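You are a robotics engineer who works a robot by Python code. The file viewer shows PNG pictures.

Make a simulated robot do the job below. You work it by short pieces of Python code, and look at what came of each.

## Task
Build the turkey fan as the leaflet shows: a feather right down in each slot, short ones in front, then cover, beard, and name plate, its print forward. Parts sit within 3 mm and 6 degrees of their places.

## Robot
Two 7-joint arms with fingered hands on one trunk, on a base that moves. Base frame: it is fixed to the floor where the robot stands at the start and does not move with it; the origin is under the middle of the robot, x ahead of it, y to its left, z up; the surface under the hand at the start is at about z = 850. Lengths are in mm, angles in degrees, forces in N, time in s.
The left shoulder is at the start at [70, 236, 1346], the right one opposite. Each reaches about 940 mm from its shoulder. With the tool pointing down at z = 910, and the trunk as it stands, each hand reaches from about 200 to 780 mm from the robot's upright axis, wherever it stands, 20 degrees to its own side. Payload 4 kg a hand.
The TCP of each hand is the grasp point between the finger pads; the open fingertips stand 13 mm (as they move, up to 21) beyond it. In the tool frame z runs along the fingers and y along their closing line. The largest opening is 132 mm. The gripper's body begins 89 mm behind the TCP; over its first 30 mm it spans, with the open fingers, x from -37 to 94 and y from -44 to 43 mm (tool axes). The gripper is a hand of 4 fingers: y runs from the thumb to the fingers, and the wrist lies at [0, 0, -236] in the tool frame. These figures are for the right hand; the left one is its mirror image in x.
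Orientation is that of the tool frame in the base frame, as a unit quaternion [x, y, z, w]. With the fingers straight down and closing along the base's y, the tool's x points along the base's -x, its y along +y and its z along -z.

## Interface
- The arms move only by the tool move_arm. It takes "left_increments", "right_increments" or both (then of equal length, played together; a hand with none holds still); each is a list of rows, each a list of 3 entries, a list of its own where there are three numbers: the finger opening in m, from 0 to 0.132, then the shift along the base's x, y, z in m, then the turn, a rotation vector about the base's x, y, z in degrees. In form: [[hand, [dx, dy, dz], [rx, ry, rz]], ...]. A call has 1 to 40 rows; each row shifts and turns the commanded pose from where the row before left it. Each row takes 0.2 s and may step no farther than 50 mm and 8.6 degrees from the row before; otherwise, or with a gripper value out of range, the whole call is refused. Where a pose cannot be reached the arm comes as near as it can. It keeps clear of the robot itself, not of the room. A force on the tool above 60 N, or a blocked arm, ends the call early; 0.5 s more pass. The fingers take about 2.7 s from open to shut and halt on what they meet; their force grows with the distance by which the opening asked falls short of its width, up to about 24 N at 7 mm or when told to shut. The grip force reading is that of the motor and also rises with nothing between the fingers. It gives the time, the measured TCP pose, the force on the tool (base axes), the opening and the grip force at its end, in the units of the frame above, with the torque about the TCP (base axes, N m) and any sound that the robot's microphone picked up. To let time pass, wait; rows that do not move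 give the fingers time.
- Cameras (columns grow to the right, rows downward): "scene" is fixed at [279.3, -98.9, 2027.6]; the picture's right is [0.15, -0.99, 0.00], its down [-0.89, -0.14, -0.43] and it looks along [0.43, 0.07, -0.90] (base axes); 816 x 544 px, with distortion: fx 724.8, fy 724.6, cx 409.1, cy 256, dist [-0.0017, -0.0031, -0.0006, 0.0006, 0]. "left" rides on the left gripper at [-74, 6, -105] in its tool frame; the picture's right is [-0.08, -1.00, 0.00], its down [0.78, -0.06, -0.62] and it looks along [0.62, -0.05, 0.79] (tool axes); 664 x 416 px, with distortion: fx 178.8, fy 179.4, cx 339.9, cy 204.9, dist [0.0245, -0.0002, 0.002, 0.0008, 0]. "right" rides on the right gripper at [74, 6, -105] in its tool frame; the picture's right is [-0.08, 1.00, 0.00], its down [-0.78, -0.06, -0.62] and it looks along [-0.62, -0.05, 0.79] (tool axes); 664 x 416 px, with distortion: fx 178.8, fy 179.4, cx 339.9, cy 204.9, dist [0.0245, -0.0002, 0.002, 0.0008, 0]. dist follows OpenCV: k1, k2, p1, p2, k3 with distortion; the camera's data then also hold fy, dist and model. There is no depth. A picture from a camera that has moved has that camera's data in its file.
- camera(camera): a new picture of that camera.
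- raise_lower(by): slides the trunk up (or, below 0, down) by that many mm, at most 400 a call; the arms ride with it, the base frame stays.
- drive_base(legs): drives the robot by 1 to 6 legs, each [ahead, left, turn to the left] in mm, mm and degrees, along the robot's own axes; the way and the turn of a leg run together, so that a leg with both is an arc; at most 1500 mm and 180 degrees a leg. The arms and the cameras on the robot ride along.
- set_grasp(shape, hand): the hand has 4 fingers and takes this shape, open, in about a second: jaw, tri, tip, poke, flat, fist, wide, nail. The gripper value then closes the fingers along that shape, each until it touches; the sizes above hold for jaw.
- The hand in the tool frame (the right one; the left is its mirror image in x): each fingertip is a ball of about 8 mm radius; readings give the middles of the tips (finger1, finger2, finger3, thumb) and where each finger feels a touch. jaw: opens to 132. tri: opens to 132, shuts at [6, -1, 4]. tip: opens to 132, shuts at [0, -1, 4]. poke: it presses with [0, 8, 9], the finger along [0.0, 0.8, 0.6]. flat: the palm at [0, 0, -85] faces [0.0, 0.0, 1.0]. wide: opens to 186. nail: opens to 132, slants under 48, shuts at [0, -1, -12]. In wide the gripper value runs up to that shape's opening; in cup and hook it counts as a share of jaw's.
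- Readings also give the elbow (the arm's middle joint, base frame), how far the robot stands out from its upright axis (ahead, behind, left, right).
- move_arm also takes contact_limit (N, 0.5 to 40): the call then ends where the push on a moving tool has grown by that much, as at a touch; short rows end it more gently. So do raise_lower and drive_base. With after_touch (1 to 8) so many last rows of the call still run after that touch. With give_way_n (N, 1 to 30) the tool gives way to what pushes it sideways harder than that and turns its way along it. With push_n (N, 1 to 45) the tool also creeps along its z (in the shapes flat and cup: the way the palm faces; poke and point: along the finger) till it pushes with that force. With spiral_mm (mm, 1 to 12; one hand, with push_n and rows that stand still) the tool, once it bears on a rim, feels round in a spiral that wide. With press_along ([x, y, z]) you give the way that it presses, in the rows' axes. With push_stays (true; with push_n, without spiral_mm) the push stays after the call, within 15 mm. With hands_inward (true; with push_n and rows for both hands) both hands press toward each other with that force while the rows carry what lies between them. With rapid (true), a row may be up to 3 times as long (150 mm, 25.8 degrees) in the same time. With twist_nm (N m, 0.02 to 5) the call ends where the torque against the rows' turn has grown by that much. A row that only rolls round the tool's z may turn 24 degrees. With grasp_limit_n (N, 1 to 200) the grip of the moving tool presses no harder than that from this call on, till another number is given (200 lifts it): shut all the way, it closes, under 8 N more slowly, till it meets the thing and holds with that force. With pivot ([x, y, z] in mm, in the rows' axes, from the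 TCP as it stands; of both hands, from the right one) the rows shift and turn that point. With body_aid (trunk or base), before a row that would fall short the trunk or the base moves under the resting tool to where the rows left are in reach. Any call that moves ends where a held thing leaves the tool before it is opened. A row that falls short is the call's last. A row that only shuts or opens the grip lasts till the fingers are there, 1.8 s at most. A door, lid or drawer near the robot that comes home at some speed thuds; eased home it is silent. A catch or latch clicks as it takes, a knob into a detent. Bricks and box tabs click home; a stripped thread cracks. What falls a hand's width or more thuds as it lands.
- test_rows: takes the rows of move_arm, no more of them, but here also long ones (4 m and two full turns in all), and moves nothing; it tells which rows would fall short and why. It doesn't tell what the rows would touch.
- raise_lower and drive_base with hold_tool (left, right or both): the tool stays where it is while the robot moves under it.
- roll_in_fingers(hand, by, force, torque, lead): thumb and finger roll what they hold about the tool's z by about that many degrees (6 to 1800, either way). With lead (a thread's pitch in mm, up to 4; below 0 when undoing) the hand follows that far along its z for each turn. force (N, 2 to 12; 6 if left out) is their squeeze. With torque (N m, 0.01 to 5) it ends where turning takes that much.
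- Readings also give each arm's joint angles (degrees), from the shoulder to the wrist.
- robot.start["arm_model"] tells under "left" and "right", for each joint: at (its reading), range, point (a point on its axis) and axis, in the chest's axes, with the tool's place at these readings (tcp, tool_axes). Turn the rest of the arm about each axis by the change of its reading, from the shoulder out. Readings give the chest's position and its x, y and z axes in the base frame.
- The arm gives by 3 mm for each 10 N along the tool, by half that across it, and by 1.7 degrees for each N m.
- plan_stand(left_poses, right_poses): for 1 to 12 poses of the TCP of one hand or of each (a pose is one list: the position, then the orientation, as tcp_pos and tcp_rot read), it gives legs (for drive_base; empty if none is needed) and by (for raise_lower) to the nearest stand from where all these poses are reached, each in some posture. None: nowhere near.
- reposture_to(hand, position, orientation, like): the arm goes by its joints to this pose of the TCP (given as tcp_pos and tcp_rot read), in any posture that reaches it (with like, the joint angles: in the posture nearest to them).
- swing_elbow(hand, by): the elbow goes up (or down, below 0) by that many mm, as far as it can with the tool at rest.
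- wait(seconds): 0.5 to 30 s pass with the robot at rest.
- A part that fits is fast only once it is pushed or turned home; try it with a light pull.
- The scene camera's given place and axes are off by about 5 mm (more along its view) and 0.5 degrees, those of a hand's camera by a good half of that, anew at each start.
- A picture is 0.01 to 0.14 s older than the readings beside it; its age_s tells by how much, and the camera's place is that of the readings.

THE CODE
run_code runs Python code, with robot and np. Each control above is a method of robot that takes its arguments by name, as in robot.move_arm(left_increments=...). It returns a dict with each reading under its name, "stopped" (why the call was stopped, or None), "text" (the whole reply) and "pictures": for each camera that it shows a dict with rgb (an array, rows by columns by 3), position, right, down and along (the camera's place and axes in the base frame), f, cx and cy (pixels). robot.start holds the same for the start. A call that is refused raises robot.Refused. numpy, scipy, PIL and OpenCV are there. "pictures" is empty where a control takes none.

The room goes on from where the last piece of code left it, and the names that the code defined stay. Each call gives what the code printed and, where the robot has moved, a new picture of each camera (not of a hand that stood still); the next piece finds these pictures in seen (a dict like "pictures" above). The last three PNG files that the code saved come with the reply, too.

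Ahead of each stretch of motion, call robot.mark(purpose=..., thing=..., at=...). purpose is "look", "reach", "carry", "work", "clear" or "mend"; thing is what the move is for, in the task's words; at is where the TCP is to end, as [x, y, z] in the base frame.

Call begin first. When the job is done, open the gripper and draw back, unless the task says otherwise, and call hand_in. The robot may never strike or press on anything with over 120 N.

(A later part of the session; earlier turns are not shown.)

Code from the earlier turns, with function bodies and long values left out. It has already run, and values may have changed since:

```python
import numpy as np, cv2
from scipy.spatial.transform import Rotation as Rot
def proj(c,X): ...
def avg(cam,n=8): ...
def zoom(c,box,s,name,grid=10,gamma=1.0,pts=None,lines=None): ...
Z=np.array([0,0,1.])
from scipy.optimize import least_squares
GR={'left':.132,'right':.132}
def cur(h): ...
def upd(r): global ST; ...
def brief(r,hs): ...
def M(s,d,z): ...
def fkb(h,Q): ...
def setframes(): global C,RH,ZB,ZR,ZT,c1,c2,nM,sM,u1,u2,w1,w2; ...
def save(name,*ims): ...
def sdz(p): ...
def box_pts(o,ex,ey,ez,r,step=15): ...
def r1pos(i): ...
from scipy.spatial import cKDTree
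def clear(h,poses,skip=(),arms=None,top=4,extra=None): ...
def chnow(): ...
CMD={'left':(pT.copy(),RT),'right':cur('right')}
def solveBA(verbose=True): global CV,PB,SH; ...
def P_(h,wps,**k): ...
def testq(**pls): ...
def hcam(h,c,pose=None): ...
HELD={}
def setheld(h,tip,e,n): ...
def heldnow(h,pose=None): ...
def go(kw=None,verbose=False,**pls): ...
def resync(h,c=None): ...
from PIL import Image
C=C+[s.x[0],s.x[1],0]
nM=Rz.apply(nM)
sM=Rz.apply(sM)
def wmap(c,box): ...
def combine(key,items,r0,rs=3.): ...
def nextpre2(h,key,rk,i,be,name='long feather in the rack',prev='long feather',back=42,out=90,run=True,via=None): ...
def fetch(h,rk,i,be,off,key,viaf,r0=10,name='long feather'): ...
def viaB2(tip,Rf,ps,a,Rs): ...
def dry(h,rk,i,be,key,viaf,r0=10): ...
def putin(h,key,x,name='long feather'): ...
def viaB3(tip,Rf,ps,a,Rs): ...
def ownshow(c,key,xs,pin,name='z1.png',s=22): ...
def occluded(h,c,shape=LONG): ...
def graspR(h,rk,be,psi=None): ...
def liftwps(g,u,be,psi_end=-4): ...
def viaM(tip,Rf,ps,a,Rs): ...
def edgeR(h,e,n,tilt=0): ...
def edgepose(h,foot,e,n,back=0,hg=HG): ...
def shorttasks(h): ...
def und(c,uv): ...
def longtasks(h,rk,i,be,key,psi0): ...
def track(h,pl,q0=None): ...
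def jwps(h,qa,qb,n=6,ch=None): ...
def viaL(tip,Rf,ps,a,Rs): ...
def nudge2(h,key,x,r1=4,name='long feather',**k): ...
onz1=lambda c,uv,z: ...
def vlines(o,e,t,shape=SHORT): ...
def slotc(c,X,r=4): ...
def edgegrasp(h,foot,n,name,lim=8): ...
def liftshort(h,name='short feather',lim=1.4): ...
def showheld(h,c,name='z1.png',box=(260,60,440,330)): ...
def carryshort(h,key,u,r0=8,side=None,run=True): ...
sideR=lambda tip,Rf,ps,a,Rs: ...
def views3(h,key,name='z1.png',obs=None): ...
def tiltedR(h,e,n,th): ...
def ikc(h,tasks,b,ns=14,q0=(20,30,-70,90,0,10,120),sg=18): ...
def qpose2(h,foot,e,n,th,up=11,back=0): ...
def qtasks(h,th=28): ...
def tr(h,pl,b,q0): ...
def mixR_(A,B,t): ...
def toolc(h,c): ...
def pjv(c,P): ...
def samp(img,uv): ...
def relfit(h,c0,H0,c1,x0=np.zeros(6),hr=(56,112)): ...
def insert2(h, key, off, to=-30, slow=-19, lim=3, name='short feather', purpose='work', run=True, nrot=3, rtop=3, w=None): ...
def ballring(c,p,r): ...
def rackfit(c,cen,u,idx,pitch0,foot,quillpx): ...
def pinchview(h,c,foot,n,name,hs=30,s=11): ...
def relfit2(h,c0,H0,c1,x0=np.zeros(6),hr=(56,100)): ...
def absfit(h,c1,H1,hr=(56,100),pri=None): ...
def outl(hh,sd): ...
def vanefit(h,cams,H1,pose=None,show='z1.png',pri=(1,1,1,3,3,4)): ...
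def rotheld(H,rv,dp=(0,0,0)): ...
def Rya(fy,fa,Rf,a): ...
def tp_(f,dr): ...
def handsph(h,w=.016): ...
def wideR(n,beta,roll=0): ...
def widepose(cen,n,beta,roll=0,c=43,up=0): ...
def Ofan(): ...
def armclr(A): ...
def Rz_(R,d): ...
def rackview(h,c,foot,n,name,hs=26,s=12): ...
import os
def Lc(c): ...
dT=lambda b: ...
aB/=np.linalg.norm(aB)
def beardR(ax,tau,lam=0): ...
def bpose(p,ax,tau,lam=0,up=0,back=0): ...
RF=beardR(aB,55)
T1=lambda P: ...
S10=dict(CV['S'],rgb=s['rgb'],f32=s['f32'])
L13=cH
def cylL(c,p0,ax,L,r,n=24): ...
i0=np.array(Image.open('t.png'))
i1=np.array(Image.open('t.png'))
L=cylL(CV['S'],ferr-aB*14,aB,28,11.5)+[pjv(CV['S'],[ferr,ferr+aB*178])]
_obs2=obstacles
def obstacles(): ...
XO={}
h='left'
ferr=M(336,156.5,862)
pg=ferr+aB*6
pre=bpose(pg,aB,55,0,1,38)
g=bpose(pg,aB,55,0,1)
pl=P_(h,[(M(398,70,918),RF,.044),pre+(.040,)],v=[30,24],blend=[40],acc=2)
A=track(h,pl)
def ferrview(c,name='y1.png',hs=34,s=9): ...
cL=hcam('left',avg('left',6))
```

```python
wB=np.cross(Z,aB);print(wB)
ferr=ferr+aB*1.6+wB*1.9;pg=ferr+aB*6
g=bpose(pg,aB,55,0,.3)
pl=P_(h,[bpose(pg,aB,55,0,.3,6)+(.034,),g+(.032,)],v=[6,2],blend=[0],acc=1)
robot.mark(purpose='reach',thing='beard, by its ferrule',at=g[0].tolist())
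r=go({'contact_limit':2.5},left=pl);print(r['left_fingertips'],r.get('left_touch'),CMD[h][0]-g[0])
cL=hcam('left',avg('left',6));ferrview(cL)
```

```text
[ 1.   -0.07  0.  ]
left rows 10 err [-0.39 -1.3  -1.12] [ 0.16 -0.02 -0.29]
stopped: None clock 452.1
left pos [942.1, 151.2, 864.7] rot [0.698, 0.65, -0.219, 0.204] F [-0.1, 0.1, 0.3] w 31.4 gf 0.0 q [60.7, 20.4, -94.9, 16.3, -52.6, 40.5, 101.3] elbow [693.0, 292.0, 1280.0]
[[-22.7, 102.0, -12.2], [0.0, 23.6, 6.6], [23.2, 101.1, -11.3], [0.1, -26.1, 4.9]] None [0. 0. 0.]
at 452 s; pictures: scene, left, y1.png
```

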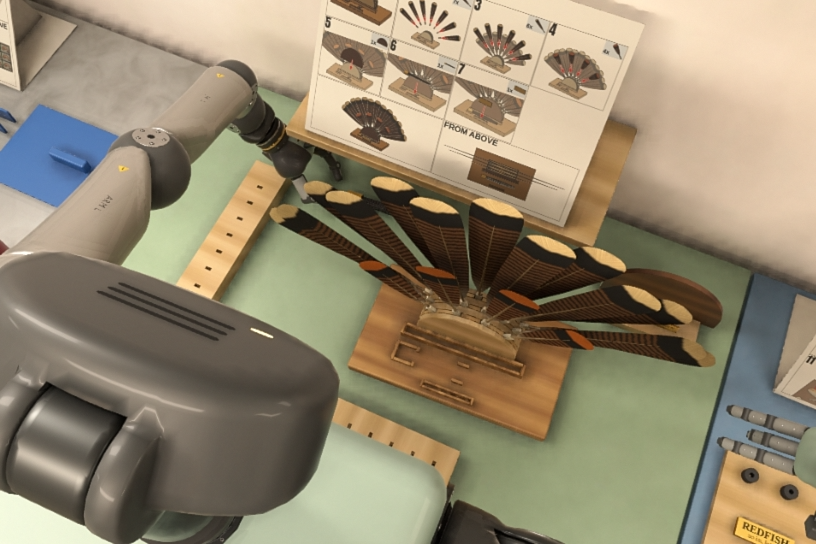

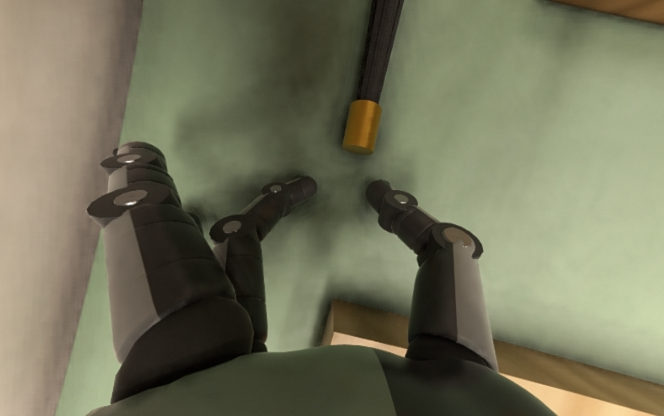

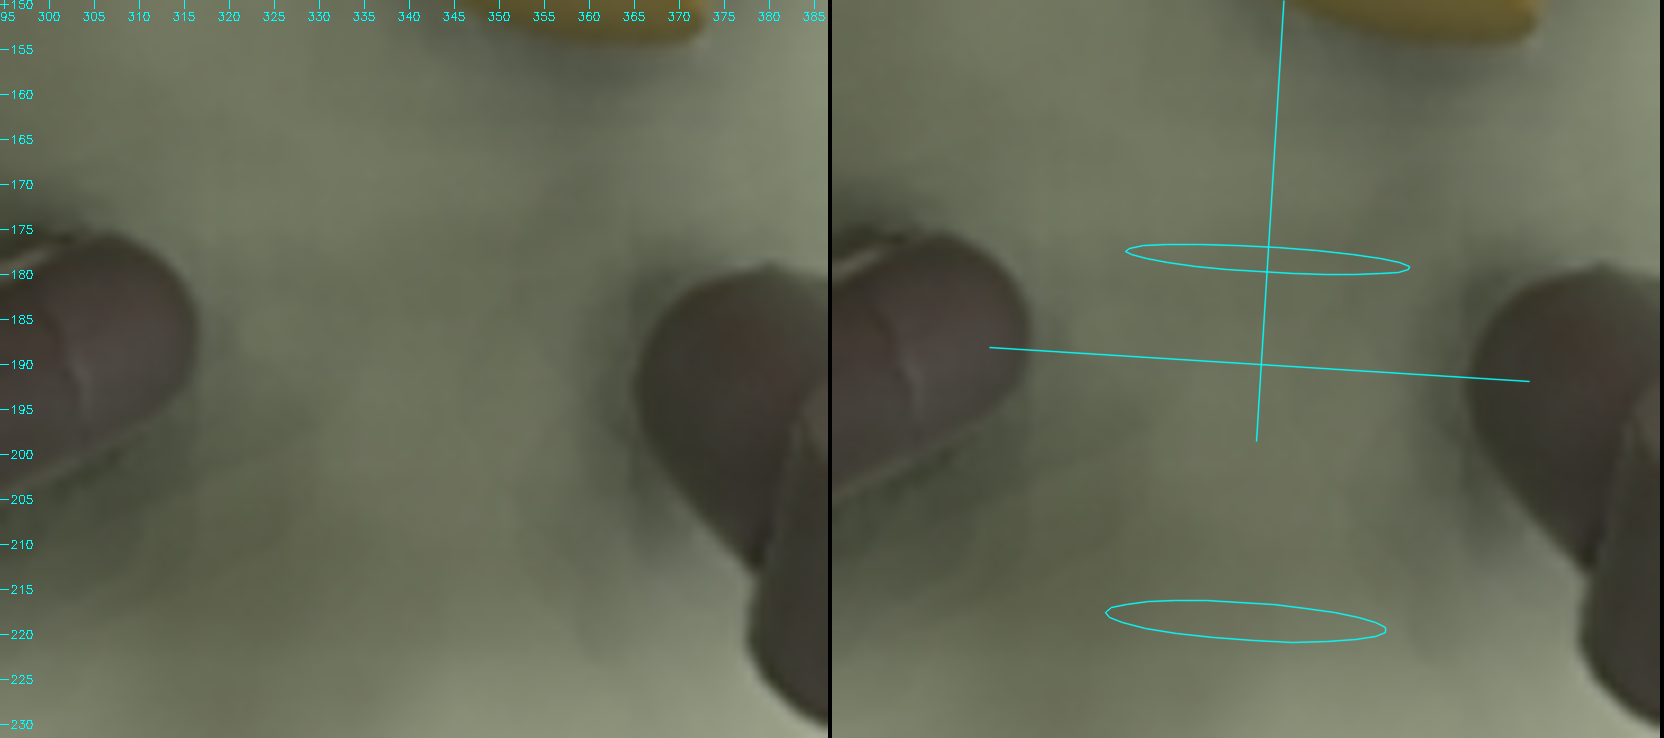

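```python
print(r['text'])
s=avg('scene',6);cS=dict(CV['S'],rgb=s['rgb'],f32=s['f32'])
zoom(cS,(280,140,470,240),6,'t.png',10,gamma=.7);i0=np.array(Image.open('t.png'));zoom(S10,(280,140,470,240),6,'t.png',10,gamma=.7);i1=np.array(Image.open('t.png'));os.remove('t.png')
Image.fromarray(np.vstack([i0,i1])).save('y1.png')
print('ferrule now',sdz(onz1(cL,np.array([362.,125.]),862)),'hair',sdz(onz1(cL,np.array([388.,5.]),862)),'was',sdz(ferr))
print([ (np.round(p_-pl[0][0],1).tolist(),w_) for p_,_,w_ in pl])
zoom(cL,(300,0,440,220),4,'y2.png',10,gamma=.6)
```

```text
clock: 452.1
left_tcp_pos: [942.1, 151.2, 864.7]
left_tcp_rot: [0.698, 0.65, -0.219, 0.204]
left_wrist_force: [-0.1, 0.1, 0.3]
left_ft_torque: [-0.01, 0.01, 0.0]
left_grip_width: 31.4
left_gripper_force: 0.0
left_shape: tip
left_fingertips: [[-22.7, 102.0, -12.2], [0.0, 23.6, 6.6], [23.2, 101.1, -11.3], [0.1, -26.1, 4.9]]
left_joint angles: [60.7, 20.4, -94.9, 16.3, -52.6, 40.5, 101.3]
left_elbow: [693.0, 292.0, 1280.0]
right_tcp_pos: [544.4, -602.8, 1007.9]
right_tcp_rot: [0.106, 0.982, -0.017, 0.155]
right_wrist_force: [-0.9, 0.6, 0.4]
right_ft_torque: [0.04, -0.01, 0.02]
right_grip_width: 108.4
right_gripper_force: 0.1
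right_shape: tip
right_fingertips: [[22.9, 100.8, -11.3], [-0.3, 62.7, 4.7], [-22.9, 103.6, -12.1], [0.1, -65.0, 3.8]]
right_joint angles: [-2.5, 96.9, -31.5, 100.8, -37.5, -1.8, 7.6]
right_elbow: [217.5, -527.4, 1466.7]
left joints allow a turn about the tool's z of: [330.0, -70.0]
trunk travel left (down, up): [-925.0, 15.0]
robot x, y, heading: [264.8, 58.0, -13.7]
stands out: [752.0, 288.0, 440.0, 654.0]
chest position: [266.7, 56.3, 1445.0]
chest axes: [[0.9708, -0.24, -0.0032], [0.24, 0.9708, 0.0012], [0.0029, -0.0019, 1.0]]
ferrule now [282.62 155.19 862.  ] hair [205.8  154.73 862.  ] was [334.69 158.61 862.  ]
[([0.0, 0.0, 0.0], np.float64(0.04)), ([0.0, -1.7, -2.3], np.float64(0.03948786789008783)), ([0.1, -5.1, -6.9], np.float64(0.03846360367026351)), ([0.2, -8.6, -11.5], np.float64(0.037439339450439174)), ([0.3, -12.0, -16.1], np.float64(0.03641507523061484)), ([0.4, -15.4, -20.7], np.float64(0.03539081101079051)), ([0.5, -18.8, -25.3], np.float64(0.03436654679096617)), ([0.5, -20.7, -27.9], np.float64(0.03359127497670144)), ([0.5, -21.8, -29.5], np.float64(0.03295476498602087)), ([0.4, -22.9, -31.0], np.float64(0.03231825499534028)), ([0.4, -23.5, -31.8], np.float64(0.032))]
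at 452 s; pictures: y1.png, y2.png
```

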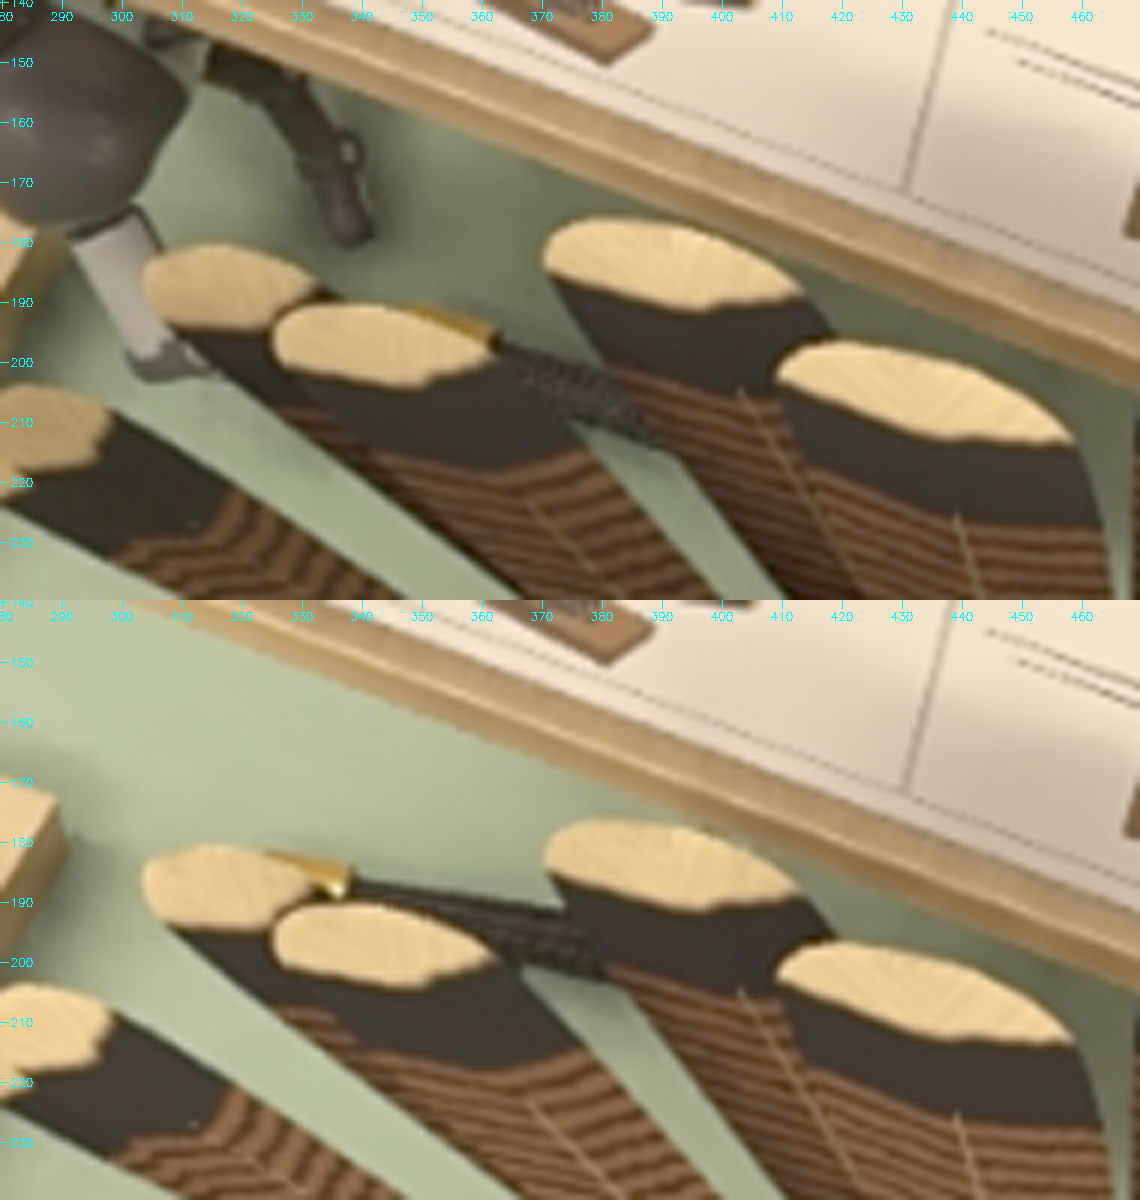

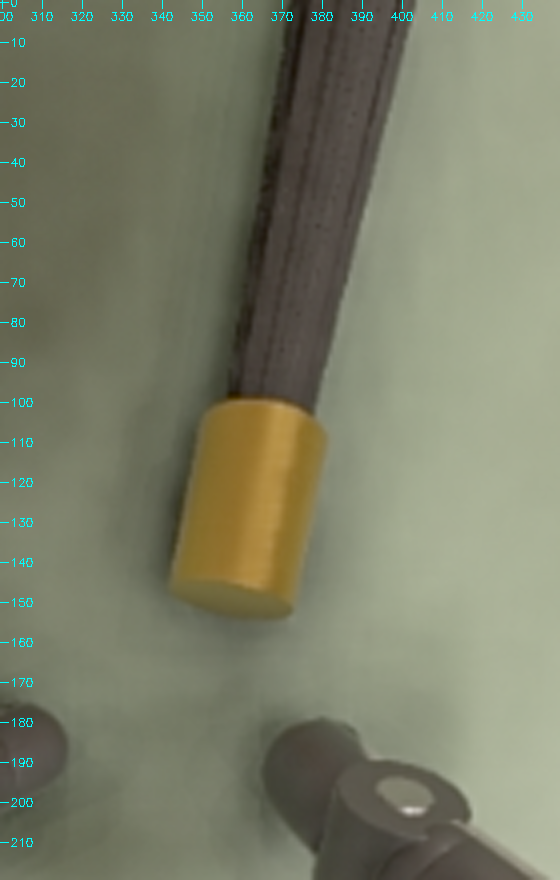

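```python
qa=np.array([59.7,27.9,-75.2,24.4,-64.9,24.7,90.5]);qb=np.array([60.7,20.4,-94.9,16.3,-52.6,40.5,101.3])
t,Rm,P,_=fkb('left',np.linspace(qa,qb,7));c_,Rch=chnow();print(sdz(t@Rch.T+c_).round(1))
for j in range(7):
    q=(qa+qb)/2;q2=q.copy();q2[j]+=(qb-qa)[j]/2;t,_,_,_=fkb('left',np.array([q,q2]));dd=Rch@(t[1]-t[0]);print(j,np.round([dd@sM,dd@nM,dd[2]],1))
ferr0=ferr.copy()
def fitferr(c,p0,ax,pts):
    # pts: left and right silhouette corners of the ferrule's near end, then of its far end; hair centre far up
    def mod(x):
        a_=Rot.from_euler('z',x[2],degrees=True).apply(ax);p_=p0+[x[0],x[1],0];out=[]
        for e_ in(-14.2,14.2):
            q=p_+a_*e_;v=q-c['position'];w=np.cross(v,a_);w/=np.linalg.norm(w);uv=pjv(c,[q+w*11,q-w*11]);out+=list(uv[np.argsort(uv[:,0])])
        return p_,a_,np.array(out)
    def f(x):
        p_,a_,uv=mod(x);A_,B_=pjv(c,[p_+a_*30,p_+a_*80]);T_=(B_-A_)/np.linalg.norm(B_-A_);return np.r_[(uv-np.array(pts[:4])).ravel(),2*np.cross(T_,np.array(pts[4])-A_)]
    s=least_squares(f,np.zeros(3));print('res',s.fun.round(1));return mod(s.x)[:2]
ferr,aB=fitferr(cL,M(283,155,862),-sM,[(341.5,146.5),(373,151.5),(350,104),(381.3,109.5),(386.5,2)]);print(sdz(ferr),aB@sM,aB@nM)
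for z in(1445,1380,1340,1300):
    T_=[('g',*bpose(ferr+aB*2,aB,51,0,.3)),('up',*bpose(ferr+aB*2,aB,51,0,12)),('now',*CMD['left']),('out',*bpose(M(385,150,880),aB,51)),('mid',*bpose(M(385,0,880),aB,51))]
    sc,Q,A=ikc('left',T_,(265,58,-13.7,z),q0=(60,30,-90,45,-50,35,110),sg=4);print(z,sc.round(),Q[0].round());clear('left',[t_[1:]+(.03,) for t_ in T_],arms=A,top=5)
```

```text
[[351.7 151.7 899. ]
 [347.4 152.  891.4]
 [343.4 152.6 884.7]
 [339.9 153.4 879. ]
 [336.5 154.5 874.3]
 [333.3 155.8 870.6]
 [330.1 157.3 867.9]]
0 [-0.2  4.9  4.9]
1 [-50.2  -1.5  -0.2]
2 [ 38.4 -36.2 -31.7]
3 [30.3  3.1 -3.8]
4 [ 2.  29.5  3.2]
5 [-25.4   0.5  20.3]
6 [-0.  0.  0.]
res [ 0.2 -0.6 -0.   0.2 -0.3  0.2  0.2  0.2  0. ]
[284.7  155.18 862.  ] -0.999932757742341 0.011596550943995698
1445 [25. 28. 30. 20. 42.] [  63.   21. -118.   27.  -26.   53.  125.]
left clear [('rack1', -4.5, 4, 32), ('table', 1.5, 0, 30), ('shelf', 7.2, 0, 72), ('b3', 31.1, 4, 67), ('leaflet', 36.1, 1, 71)]
1380 [39. 37. 38. 35. 37.] [  69.   31. -103.   44.  -45.   40.  115.]
left clear [('rack1', -4.5, 4, 32), ('table', 1.5, 0, 30), ('shelf', 12.5, 1, 70), ('b3', 31.1, 4, 67), ('leaflet', 42.8, 1, 71)]
1340 [36. 35. 34. 35. 35.] [  72.   35. -101.   53.  -48.   37.  117.]
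left clear [('rack1', -4.5, 4, 32), ('table', 1.5, 0, 30), ('shelf', 12.5, 1, 70), ('b3', 31.1, 4, 67), ('leaflet', 45.9, 1, 71)]
1300 [34. 33. 32. 32. 32.] [  76.   39. -101.   60.  -50.   35.  120.]
left clear [('rack1', -4.5, 4, 32), ('table', 1.5, 0, 30), ('shelf', 12.5, 1, 70), ('b3', 31.1, 4, 67), ('leaflet', 47.4, 1, 70)]
at 452 s; pictures: none, as the robot has not moved
```

```python
h='left';p,R=CMD[h];R2=beardR(aB,51)
tg=(p+Z*32+sM*4,R2,.046)
pl=P_(h,[tg],v=7,w=2,acc=1.5);A=track(h,pl);clear(h,pl,arms=A,top=4)
robot.mark(purpose='mend',thing='beard: lift clear and lower the trunk to bend the elbow',at=tg[0].tolist())
r=go(left=pl)
r=upd(robot.raise_lower(by=-105,hold_tool='both'));brief(r,['left','right']);print(r['chest position'],r['stopped'])
for hh in('left','right'):print(cur(hh)[0]-CMD[hh][0]);resync(hh,avg(hh,1))
cL=hcam('left',avg('left',6));ferrview(cL)
```

```text
left track margins [19, 22, 23, 23, 24, 24, 24, 24] end q [  66.   25. -116.   26.  -34.   56.  118.]
left clear [('table', 1.9, 0, 30), ('shelf', 30.1, 7, 68), ('rack1', 37.3, 0, 63), ('leaflet', 59.5, 7, 67)]
left rows 7 err [-2.32  0.29 -0.22] [ 0.13 -0.15 -0.23]
stopped: None clock 453.9
left pos [941.0, 156.7, 897.6] rot [0.731, 0.596, -0.257, 0.211] F [0.0, -0.2, 1.0] w 44.9 gf 0.1 q [64.7, 21.7, -108.9, 18.8, -47.4, 55.1, 104.5] elbow [700.3, 299.2, 1293.9]
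stopped: None clock 456.2
left pos [940.7, 156.5, 898.0] rot [0.731, 0.596, -0.257, 0.211] F [-0.8, -0.1, -0.3] w 45.2 gf 0.1 q [69.1, 37.2, -82.7, 44.7, -68.3, 31.0, 99.0] elbow [703.3, 387.0, 1241.4]
right pos [544.5, -602.3, 1008.0] rot [0.106, 0.982, -0.018, 0.154] F [-0.2, -0.7, 0.3] w 108.4 gf 0.1 q [5.2, 111.3, -34.2, 108.5, -39.0, 6.9, 15.9] elbow [212.2, -508.6, 1453.2]
[268.0, 57.0, 1342.8] None
[-2.62  0.09  0.18]
tcp by camera reading [941.34 157.3  899.49] by arm [940.7 156.5 898. ]
[ 0.21  0.12 -1.15]
tcp by camera reading [ 544.01 -601.81 1009.14] by arm [ 544.5 -602.3 1008. ]
at 456 s; pictures: scene, left, y1.png
```

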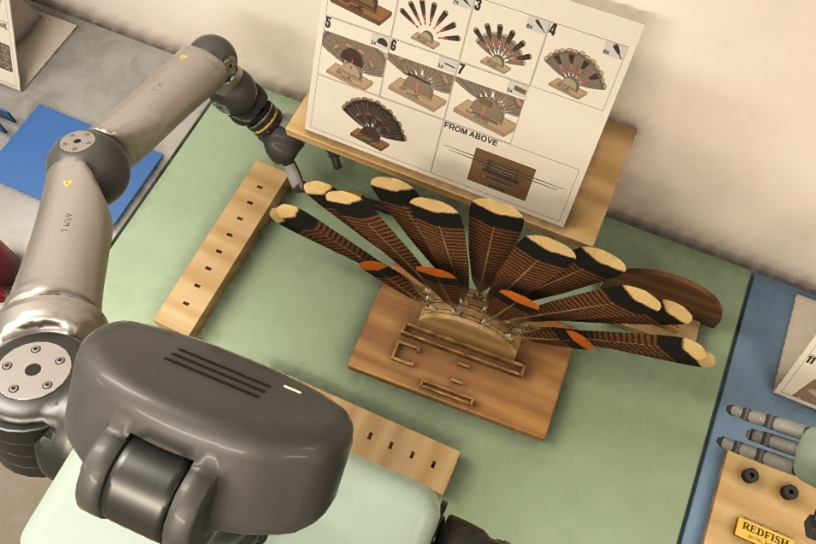

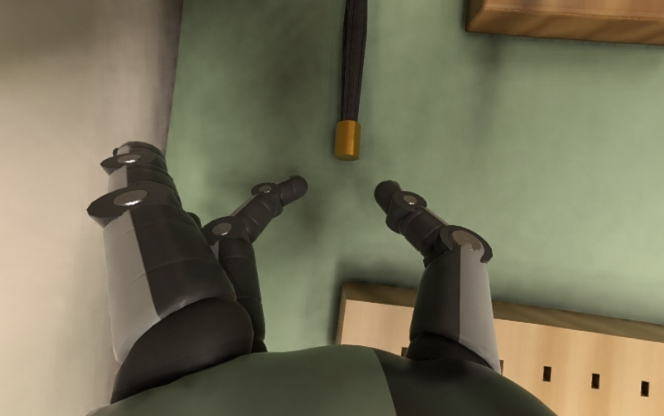

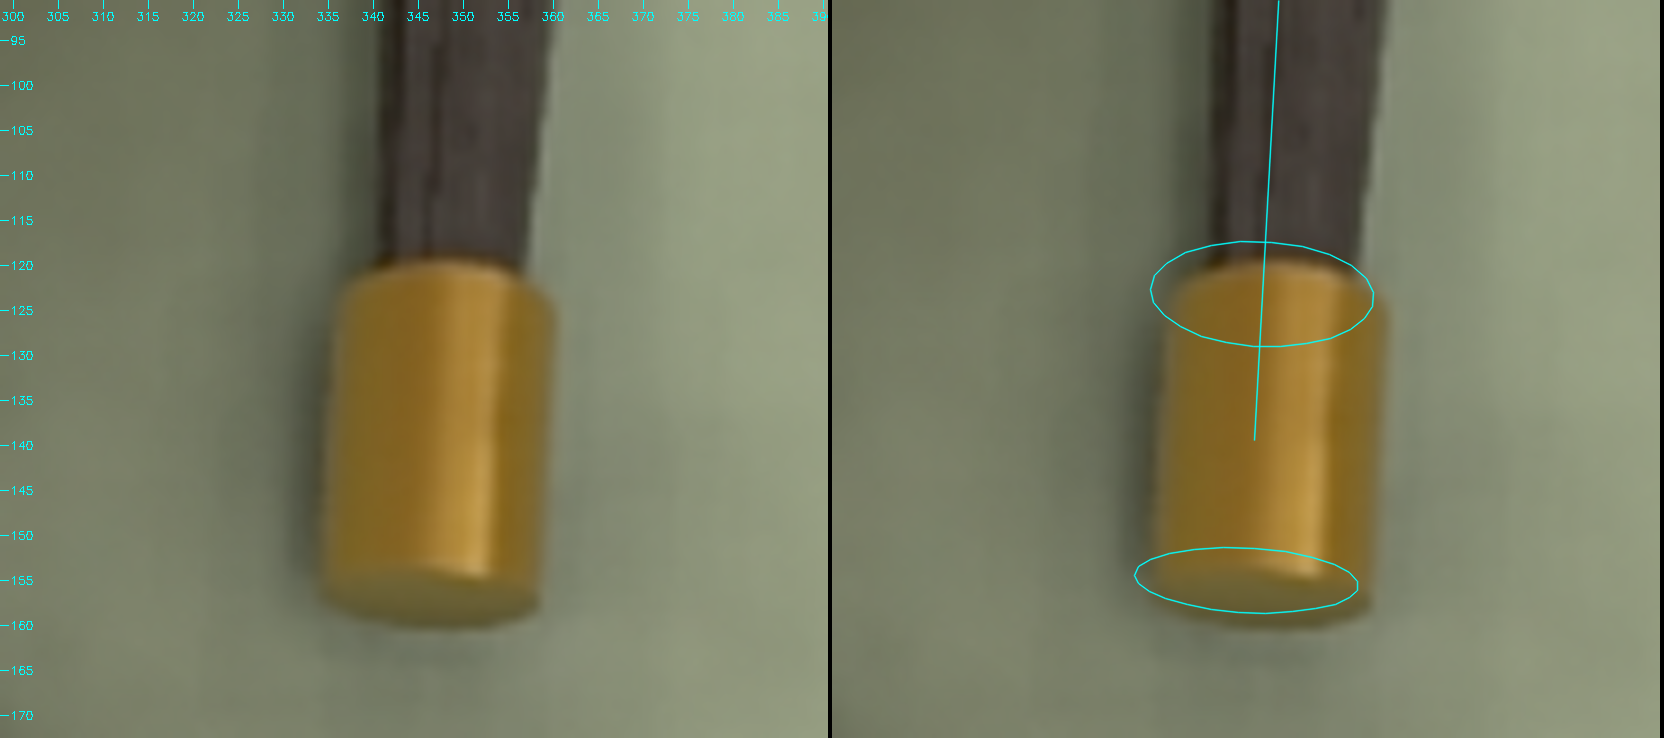

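```python
ferr,aB=fitferr(cL,ferr,aB,[(333.8,156.5),(358.6,157.8),(335.6,124.7),(360.3,125.6),(351,85)]);print(sdz(ferr),aB@nM)
aB=np.array([*( -sM+nM*.012)[:2],0]);aB/=np.linalg.norm(aB)
pg=ferr+aB*1;g=bpose(pg,aB,51,0,.5)
pl=P_(h,[bpose(pg,aB,51,0,.5,14)+(.046,),g+(.046,)],v=[6,3],blend=[8],acc=1.5);A=track(h,pl);clear(h,pl,arms=A,top=4)
robot.mark(purpose='reach',thing='beard, by its ferrule',at=g[0].tolist())
r=go({'contact_limit':2.5},left=pl);print(r['left_fingertips'],r.get('left_touch'),CMD[h][0]-g[0])
cL=hcam('left',avg('left',6));ferrview(cL)
```

```text
res [-0.1 -0.1 -0.1  0.1  0.2 -0.3  0.3  0.2  0.2]
[286.12 153.51 862.  ] 0.00046555956469432336
left track margins [17, 19, 21, 23, 24, 26, 27, 28, 29, 30, 31, 32, 32, 33, 34] end q [ 71.  36. -98.  52. -50.  36. 114.]
left clear [('table', 0.6, 14, 30), ('shelf', 19.0, 14, 70), ('rack1', 44.3, 14, 63), ('leaflet', 49.3, 14, 71)]
left rows 14 err [ 1.05 -0.32  0.06] [ 0.14 -0.1  -0.1 ]
stopped: None clock 460.2
left pos [929.0, 110.8, 865.9] rot [0.73, 0.597, -0.257, 0.211] F [0.3, -0.3, -0.2] w 45.2 gf 0.0 q [65.0, 33.6, -80.1, 45.8, -64.2, 26.6, 102.1] elbow [698.9, 365.9, 1217.4]
[[-22.7, 102.0, -12.2], [0.0, 31.3, 4.6], [23.2, 101.1, -11.3], [0.2, -32.6, 4.0]] None [0. 0. 0.]
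at 460 s; pictures: scene, left, y1.png
```

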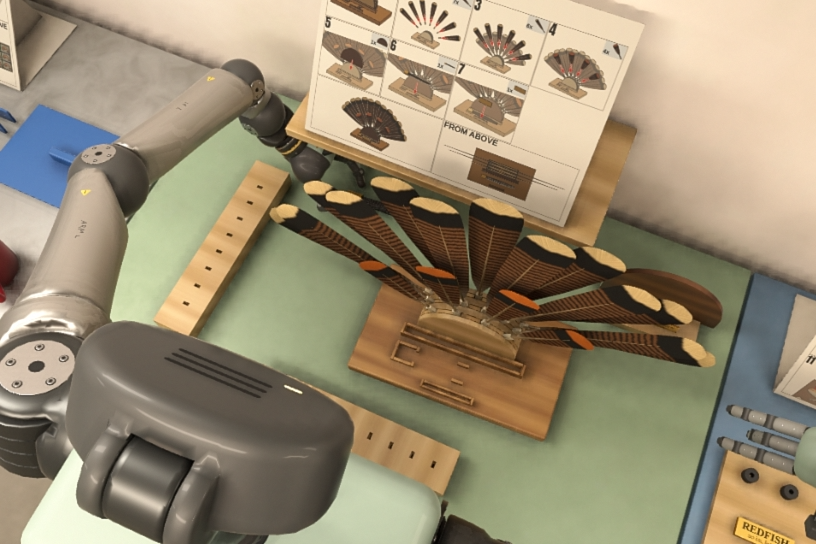

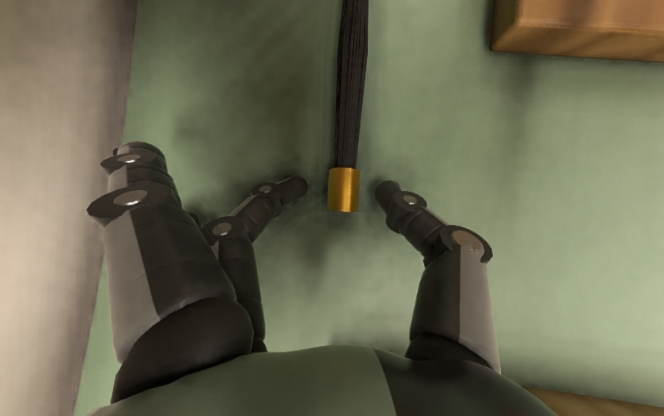

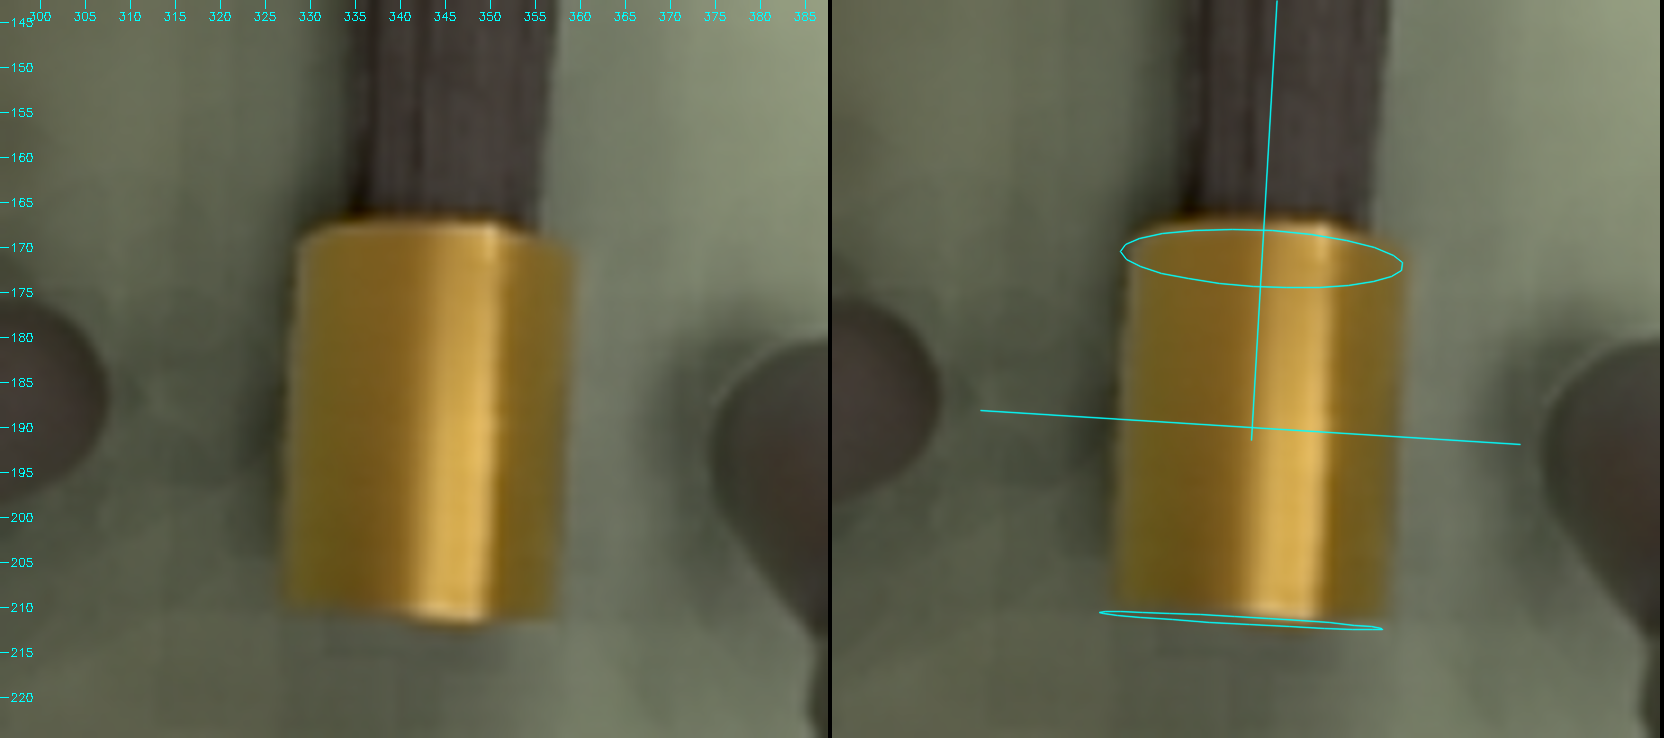

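```python
p,R=CMD[h];wB=np.cross(Z,aB);dv=-wB*1.3;ferr=ferr-wB*.8+aB*.5
robot.mark(purpose='reach',thing='beard, by its ferrule',at=(p+dv).tolist())
r=go({'grasp_limit_n':7},left=[(p,R,GR[h]),(p+dv,R,.036),(p+dv,R,0.)]);print(r['left_fingertips'],r.get('left_touch'))
T=r.get('left_touch');p,R=CMD[h]
for i in(1,2,3):
    if T and T[i]:print(i,'touch',sdz(p+R.apply(T[i])),'ball',sdz(p+R.apply(r['left_fingertips'][i])))
cL=hcam('left',avg('left',4));ferrview(cL)
```

```text
left rows 2 err [1.53 0.33 1.06] [ 0.14 -0.1  -0.1 ]
stopped: None clock 462.0
left pos [928.2, 111.7, 866.9] rot [0.73, 0.597, -0.257, 0.211] F [0.2, 0.0, 0.4] w 16.6 gf 7.4 q [64.7, 34.2, -79.7, 46.9, -64.2, 26.2, 102.4] elbow [697.3, 370.3, 1215.8]
[[-22.7, 95.8, -7.2], [0.1, 17.4, 5.2], [23.3, 96.0, -6.8], [-0.2, -17.3, 4.6]] [None, [-0.1, 12.1, 4.9], [28.2, 96.1, -1.0], [0.4, -10.2, 4.2]]
1 touch [284.8  165.33 862.1 ] ball [284.83 170.63 861.74]
2 touch [311.51 249.01 848.87] ball [311.35 248.91 856.46]
3 touch [285.36 143.02 862.33] ball [284.56 135.93 862.39]
at 462 s; pictures: scene, left, y1.png
```

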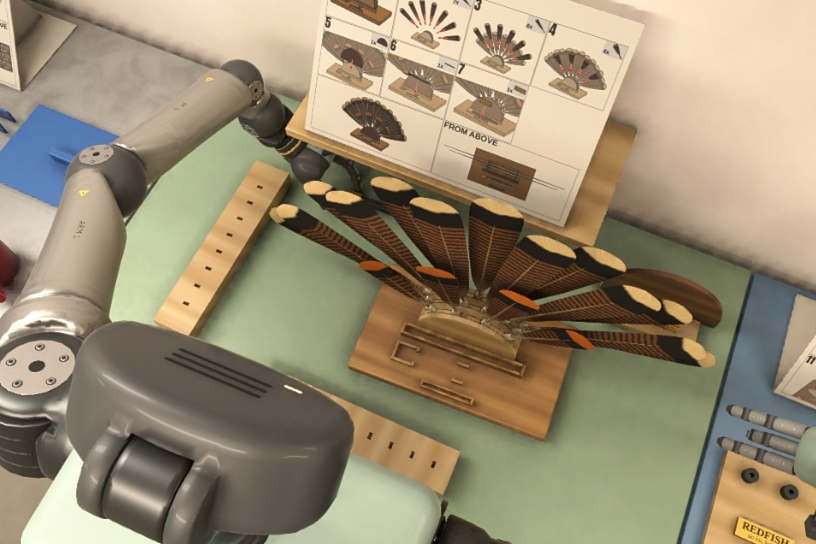

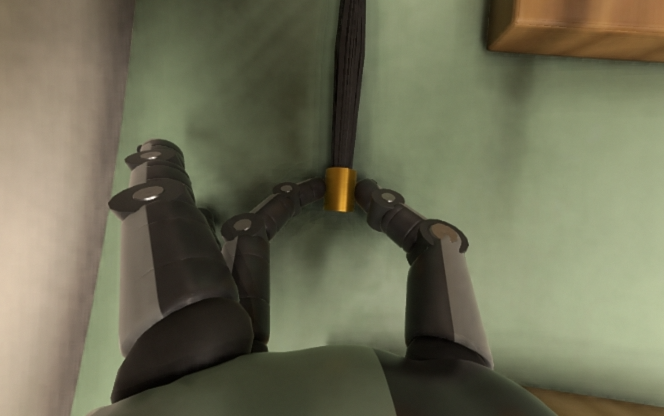

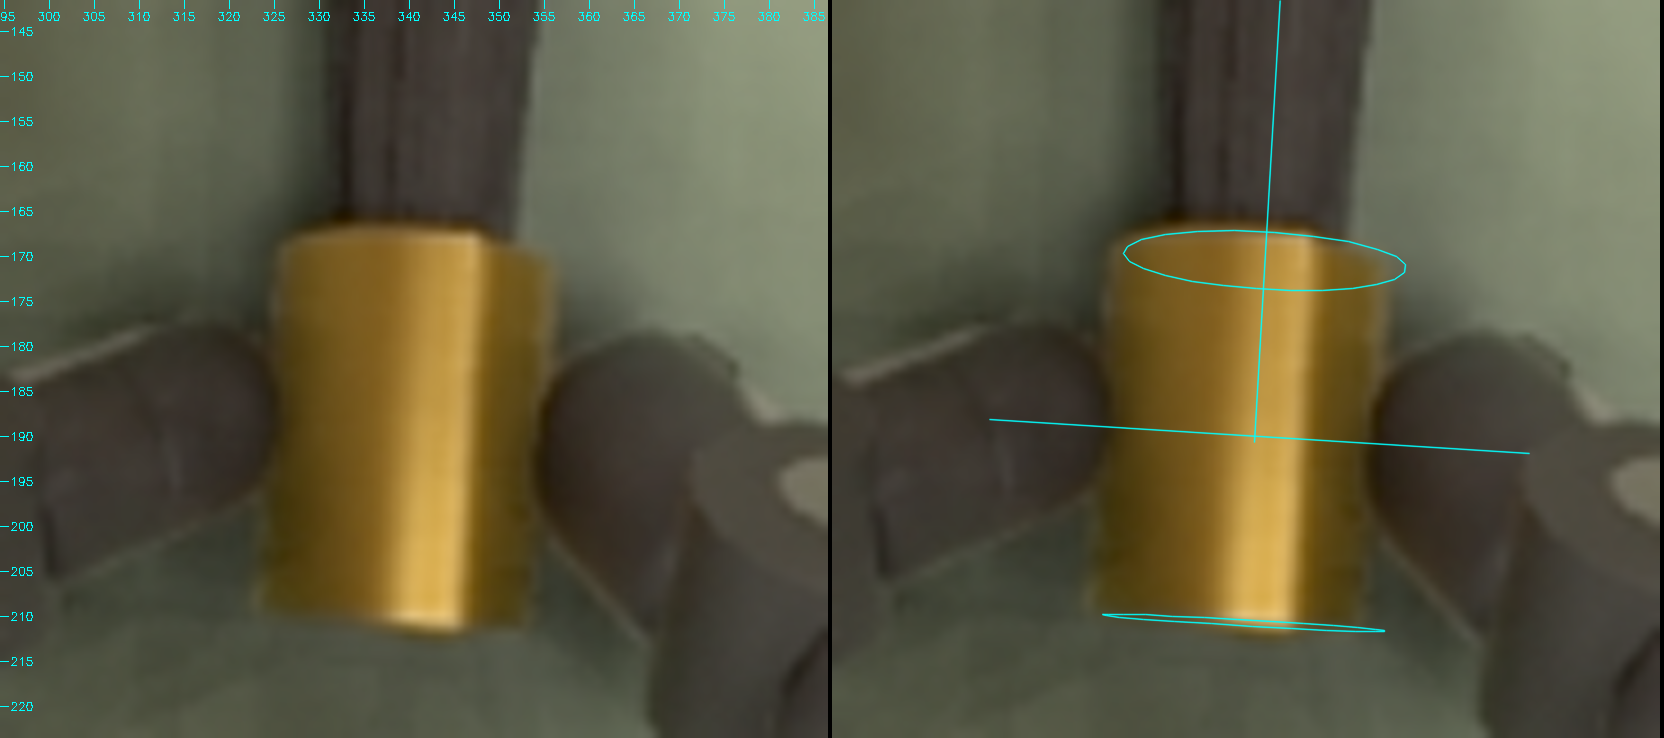

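```python
p,R=CMD[h];ferr=p+R.apply([0,.9,4.6]);setheld('left',ferr,aB,Z)
def beardsph(h):
    t,Ro=HELD[h];return np.array([[*(t+Ro.apply([0,0,e_])),11] for e_ in np.arange(-4,170,10)])
O=obstacles();TT={k:cKDTree(O[k]) for k in('rack1','b3','m2.5','base','shelf')}
def cl(pose):
    S=np.r_[handsph('left',.0104),beardsph('left')];S[45:51,1]-=6;Q=pose[0]+pose[1].apply(S[:,:3]);return {k:round((T_.query(Q)[0]-S[:,3]).min()) for k,T_ in TT.items()}
for tau,s_,z_ in[(51,372,890),(51,380,895),(51,390,905),(51,400,910),(51,410,915),(51,425,920),(56,385,885),(56,400,905)]:
    res=[cl(bpose(M(s_,d_,z_),-sM,tau)) for d_ in(120,80,40,0,-40,-90)];print(tau,s_,z_,{k:min(r_[k] for r_ in res) for k in TT})
for s_ in(350,360,370):print(s_,cl(bpose(M(s_,-100,862),-sM,51)),cl(bpose(M(s_,-165,862),-sM,51)))
```

```text
51 372 890 {'rack1': 6, 'b3': 17, 'm2.5': 71, 'base': 30, 'shelf': 39}
51 380 895 {'rack1': 4, 'b3': 25, 'm2.5': 74, 'base': 39, 'shelf': 37}
51 390 905 {'rack1': 4, 'b3': 34, 'm2.5': 78, 'base': 52, 'shelf': 34}
51 400 910 {'rack1': 6, 'b3': 44, 'm2.5': 86, 'base': 64, 'shelf': 38}
51 410 915 {'rack1': 12, 'b3': 46, 'm2.5': 91, 'base': 75, 'shelf': 44}
51 425 920 {'rack1': 17, 'b3': 46, 'm2.5': 94, 'base': 90, 'shelf': 55}
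56 385 885 {'rack1': -3, 'b3': 18, 'm2.5': 74, 'base': 40, 'shelf': 43}
56 400 905 {'rack1': 3, 'b3': 32, 'm2.5': 76, 'base': 57, 'shelf': 32}
350 {'rack1': 11, 'b3': 78, 'm2.5': 100, 'base': 4, 'shelf': 186} {'rack1': 14, 'b3': 127, 'm2.5': 149, 'base': 11, 'shelf': 242}
360 {'rack1': 4, 'b3': 81, 'm2.5': 105, 'base': 14, 'shelf': 192} {'rack1': 6, 'b3': 130, 'm2.5': 152, 'base': 19, 'shelf': 245}
370 {'rack1': -2, 'b3': 84, 'm2.5': 110, 'base': 24, 'shelf': 192} {'rack1': -1, 'b3': 133, 'm2.5': 156, 'base': 27, 'shelf': 246}
at 462 s; pictures: none, as the robot has not moved
```

```python
TT['rack2']=cKDTree(O['rack2']);best=[]
for s_ in range(340,391,6):
  for d_ in(-70,-90,-110):
    for yw in(-20,0,15,30,40):
        ax=Rot.from_euler('z',-yw,degrees=True).apply(-sM);c_=cl(bpose(M(s_,d_,862),ax,51));best.append((min(c_.values()),s_,d_,yw,c_))
for b in sorted(best,key=lambda x:-x[0])[:6]:print(b)
print(sdz(C+Rot.from_euler('z',-30,degrees=True).apply(-sM)*100))
```

```text
(21, 346, -70, 30, {'rack1': 22, 'b3': 43, 'm2.5': 76, 'base': 21, 'shelf': 92, 'rack2': 40})
(20, 340, -90, 30, {'rack1': 28, 'b3': 51, 'm2.5': 84, 'base': 25, 'shelf': 101, 'rack2': 20})
(20, 346, -90, 30, {'rack1': 23, 'b3': 55, 'm2.5': 87, 'base': 29, 'shelf': 105, 'rack2': 20})
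(18, 352, -90, 30, {'rack1': 18, 'b3': 60, 'm2.5': 89, 'base': 34, 'shelf': 109, 'rack2': 19})
(17, 352, -70, 30, {'rack1': 17, 'b3': 45, 'm2.5': 80, 'base': 27, 'shelf': 96, 'rack2': 39})
(17, 358, -110, 15, {'rack1': 17, 'b3': 87, 'm2.5': 107, 'base': 17, 'shelf': 165, 'rack2': 40})
[-86.6  -50.   893.86]
at 462 s; pictures: none, as the robot has not moved
```

```python
R51=CMD[h][1]
def bh(p_,R_): return (p_-R_.apply(HELD['left'][0]),R_)
W=[bh(ferr+Z*9+sM*3,R51),bh(M(345,153,886),R51)]
pl=P_(h,W,v=[5,14],blend=[6],acc=1.5);A=track(h,pl);clear(h,[(p_,R_,.0104) for p_,R_,_ in pl[2:]],arms=A[2:],extra=beardsph(h),top=4)
robot.mark(purpose='carry',thing='beard, out from under the shelf',at=pl[-1][0].tolist())
r=go(left=pl);print(r['left_fingertips'],r.get('left_touch'),r['left_ft_torque'])
ferr=heldnow(h)[0];cL2=hcam('left',avg('left',4));ferrview(cL2)
zoom(cL,(300,0,400,220),4,'t.png',10,gamma=.6);i0=np.array(Image.open('t.png'));zoom(cL2,(300,0,400,220),4,'t.png',10,gamma=.6);save('y2.png',i0,np.array(Image.open('t.png')));os.remove('t.png')
```

```text
left track margins [21, 22, 23, 23, 24, 24, 25, 25, 26] end q [ 73.  39. -96.  48. -58.  39. 106.]
left clear [('table', -1.5, 0, 30), ('shelf', 18.6, 0, 88), ('rack1', 46.0, 6, 55), ('leaflet', 50.0, 0, 89)]
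left rows 8 err [ 1.33 -0.36 -0.17] [ 0.03 -0.14 -0.01]
stopped: None clock 463.9
left pos [939.4, 170.0, 889.4] rot [0.729, 0.597, -0.257, 0.212] F [-0.3, 0.3, 0.1] w 17.1 gf 7.5 q [68.3, 37.3, -82.4, 42.4, -69.0, 31.6, 96.3] elbow [700.1, 386.7, 1237.7]
[[-23.2, 76.9, 2.6], [0.1, 17.4, 5.2], [22.6, 78.3, 4.4], [-0.6, -16.9, 3.4]] [None, [-0.8, 11.9, 5.3], None, [0.4, -9.9, 4.0]] [0.0, -0.02, 0.02]
at 464 s; pictures: scene, left, y1.png, y2.png
```

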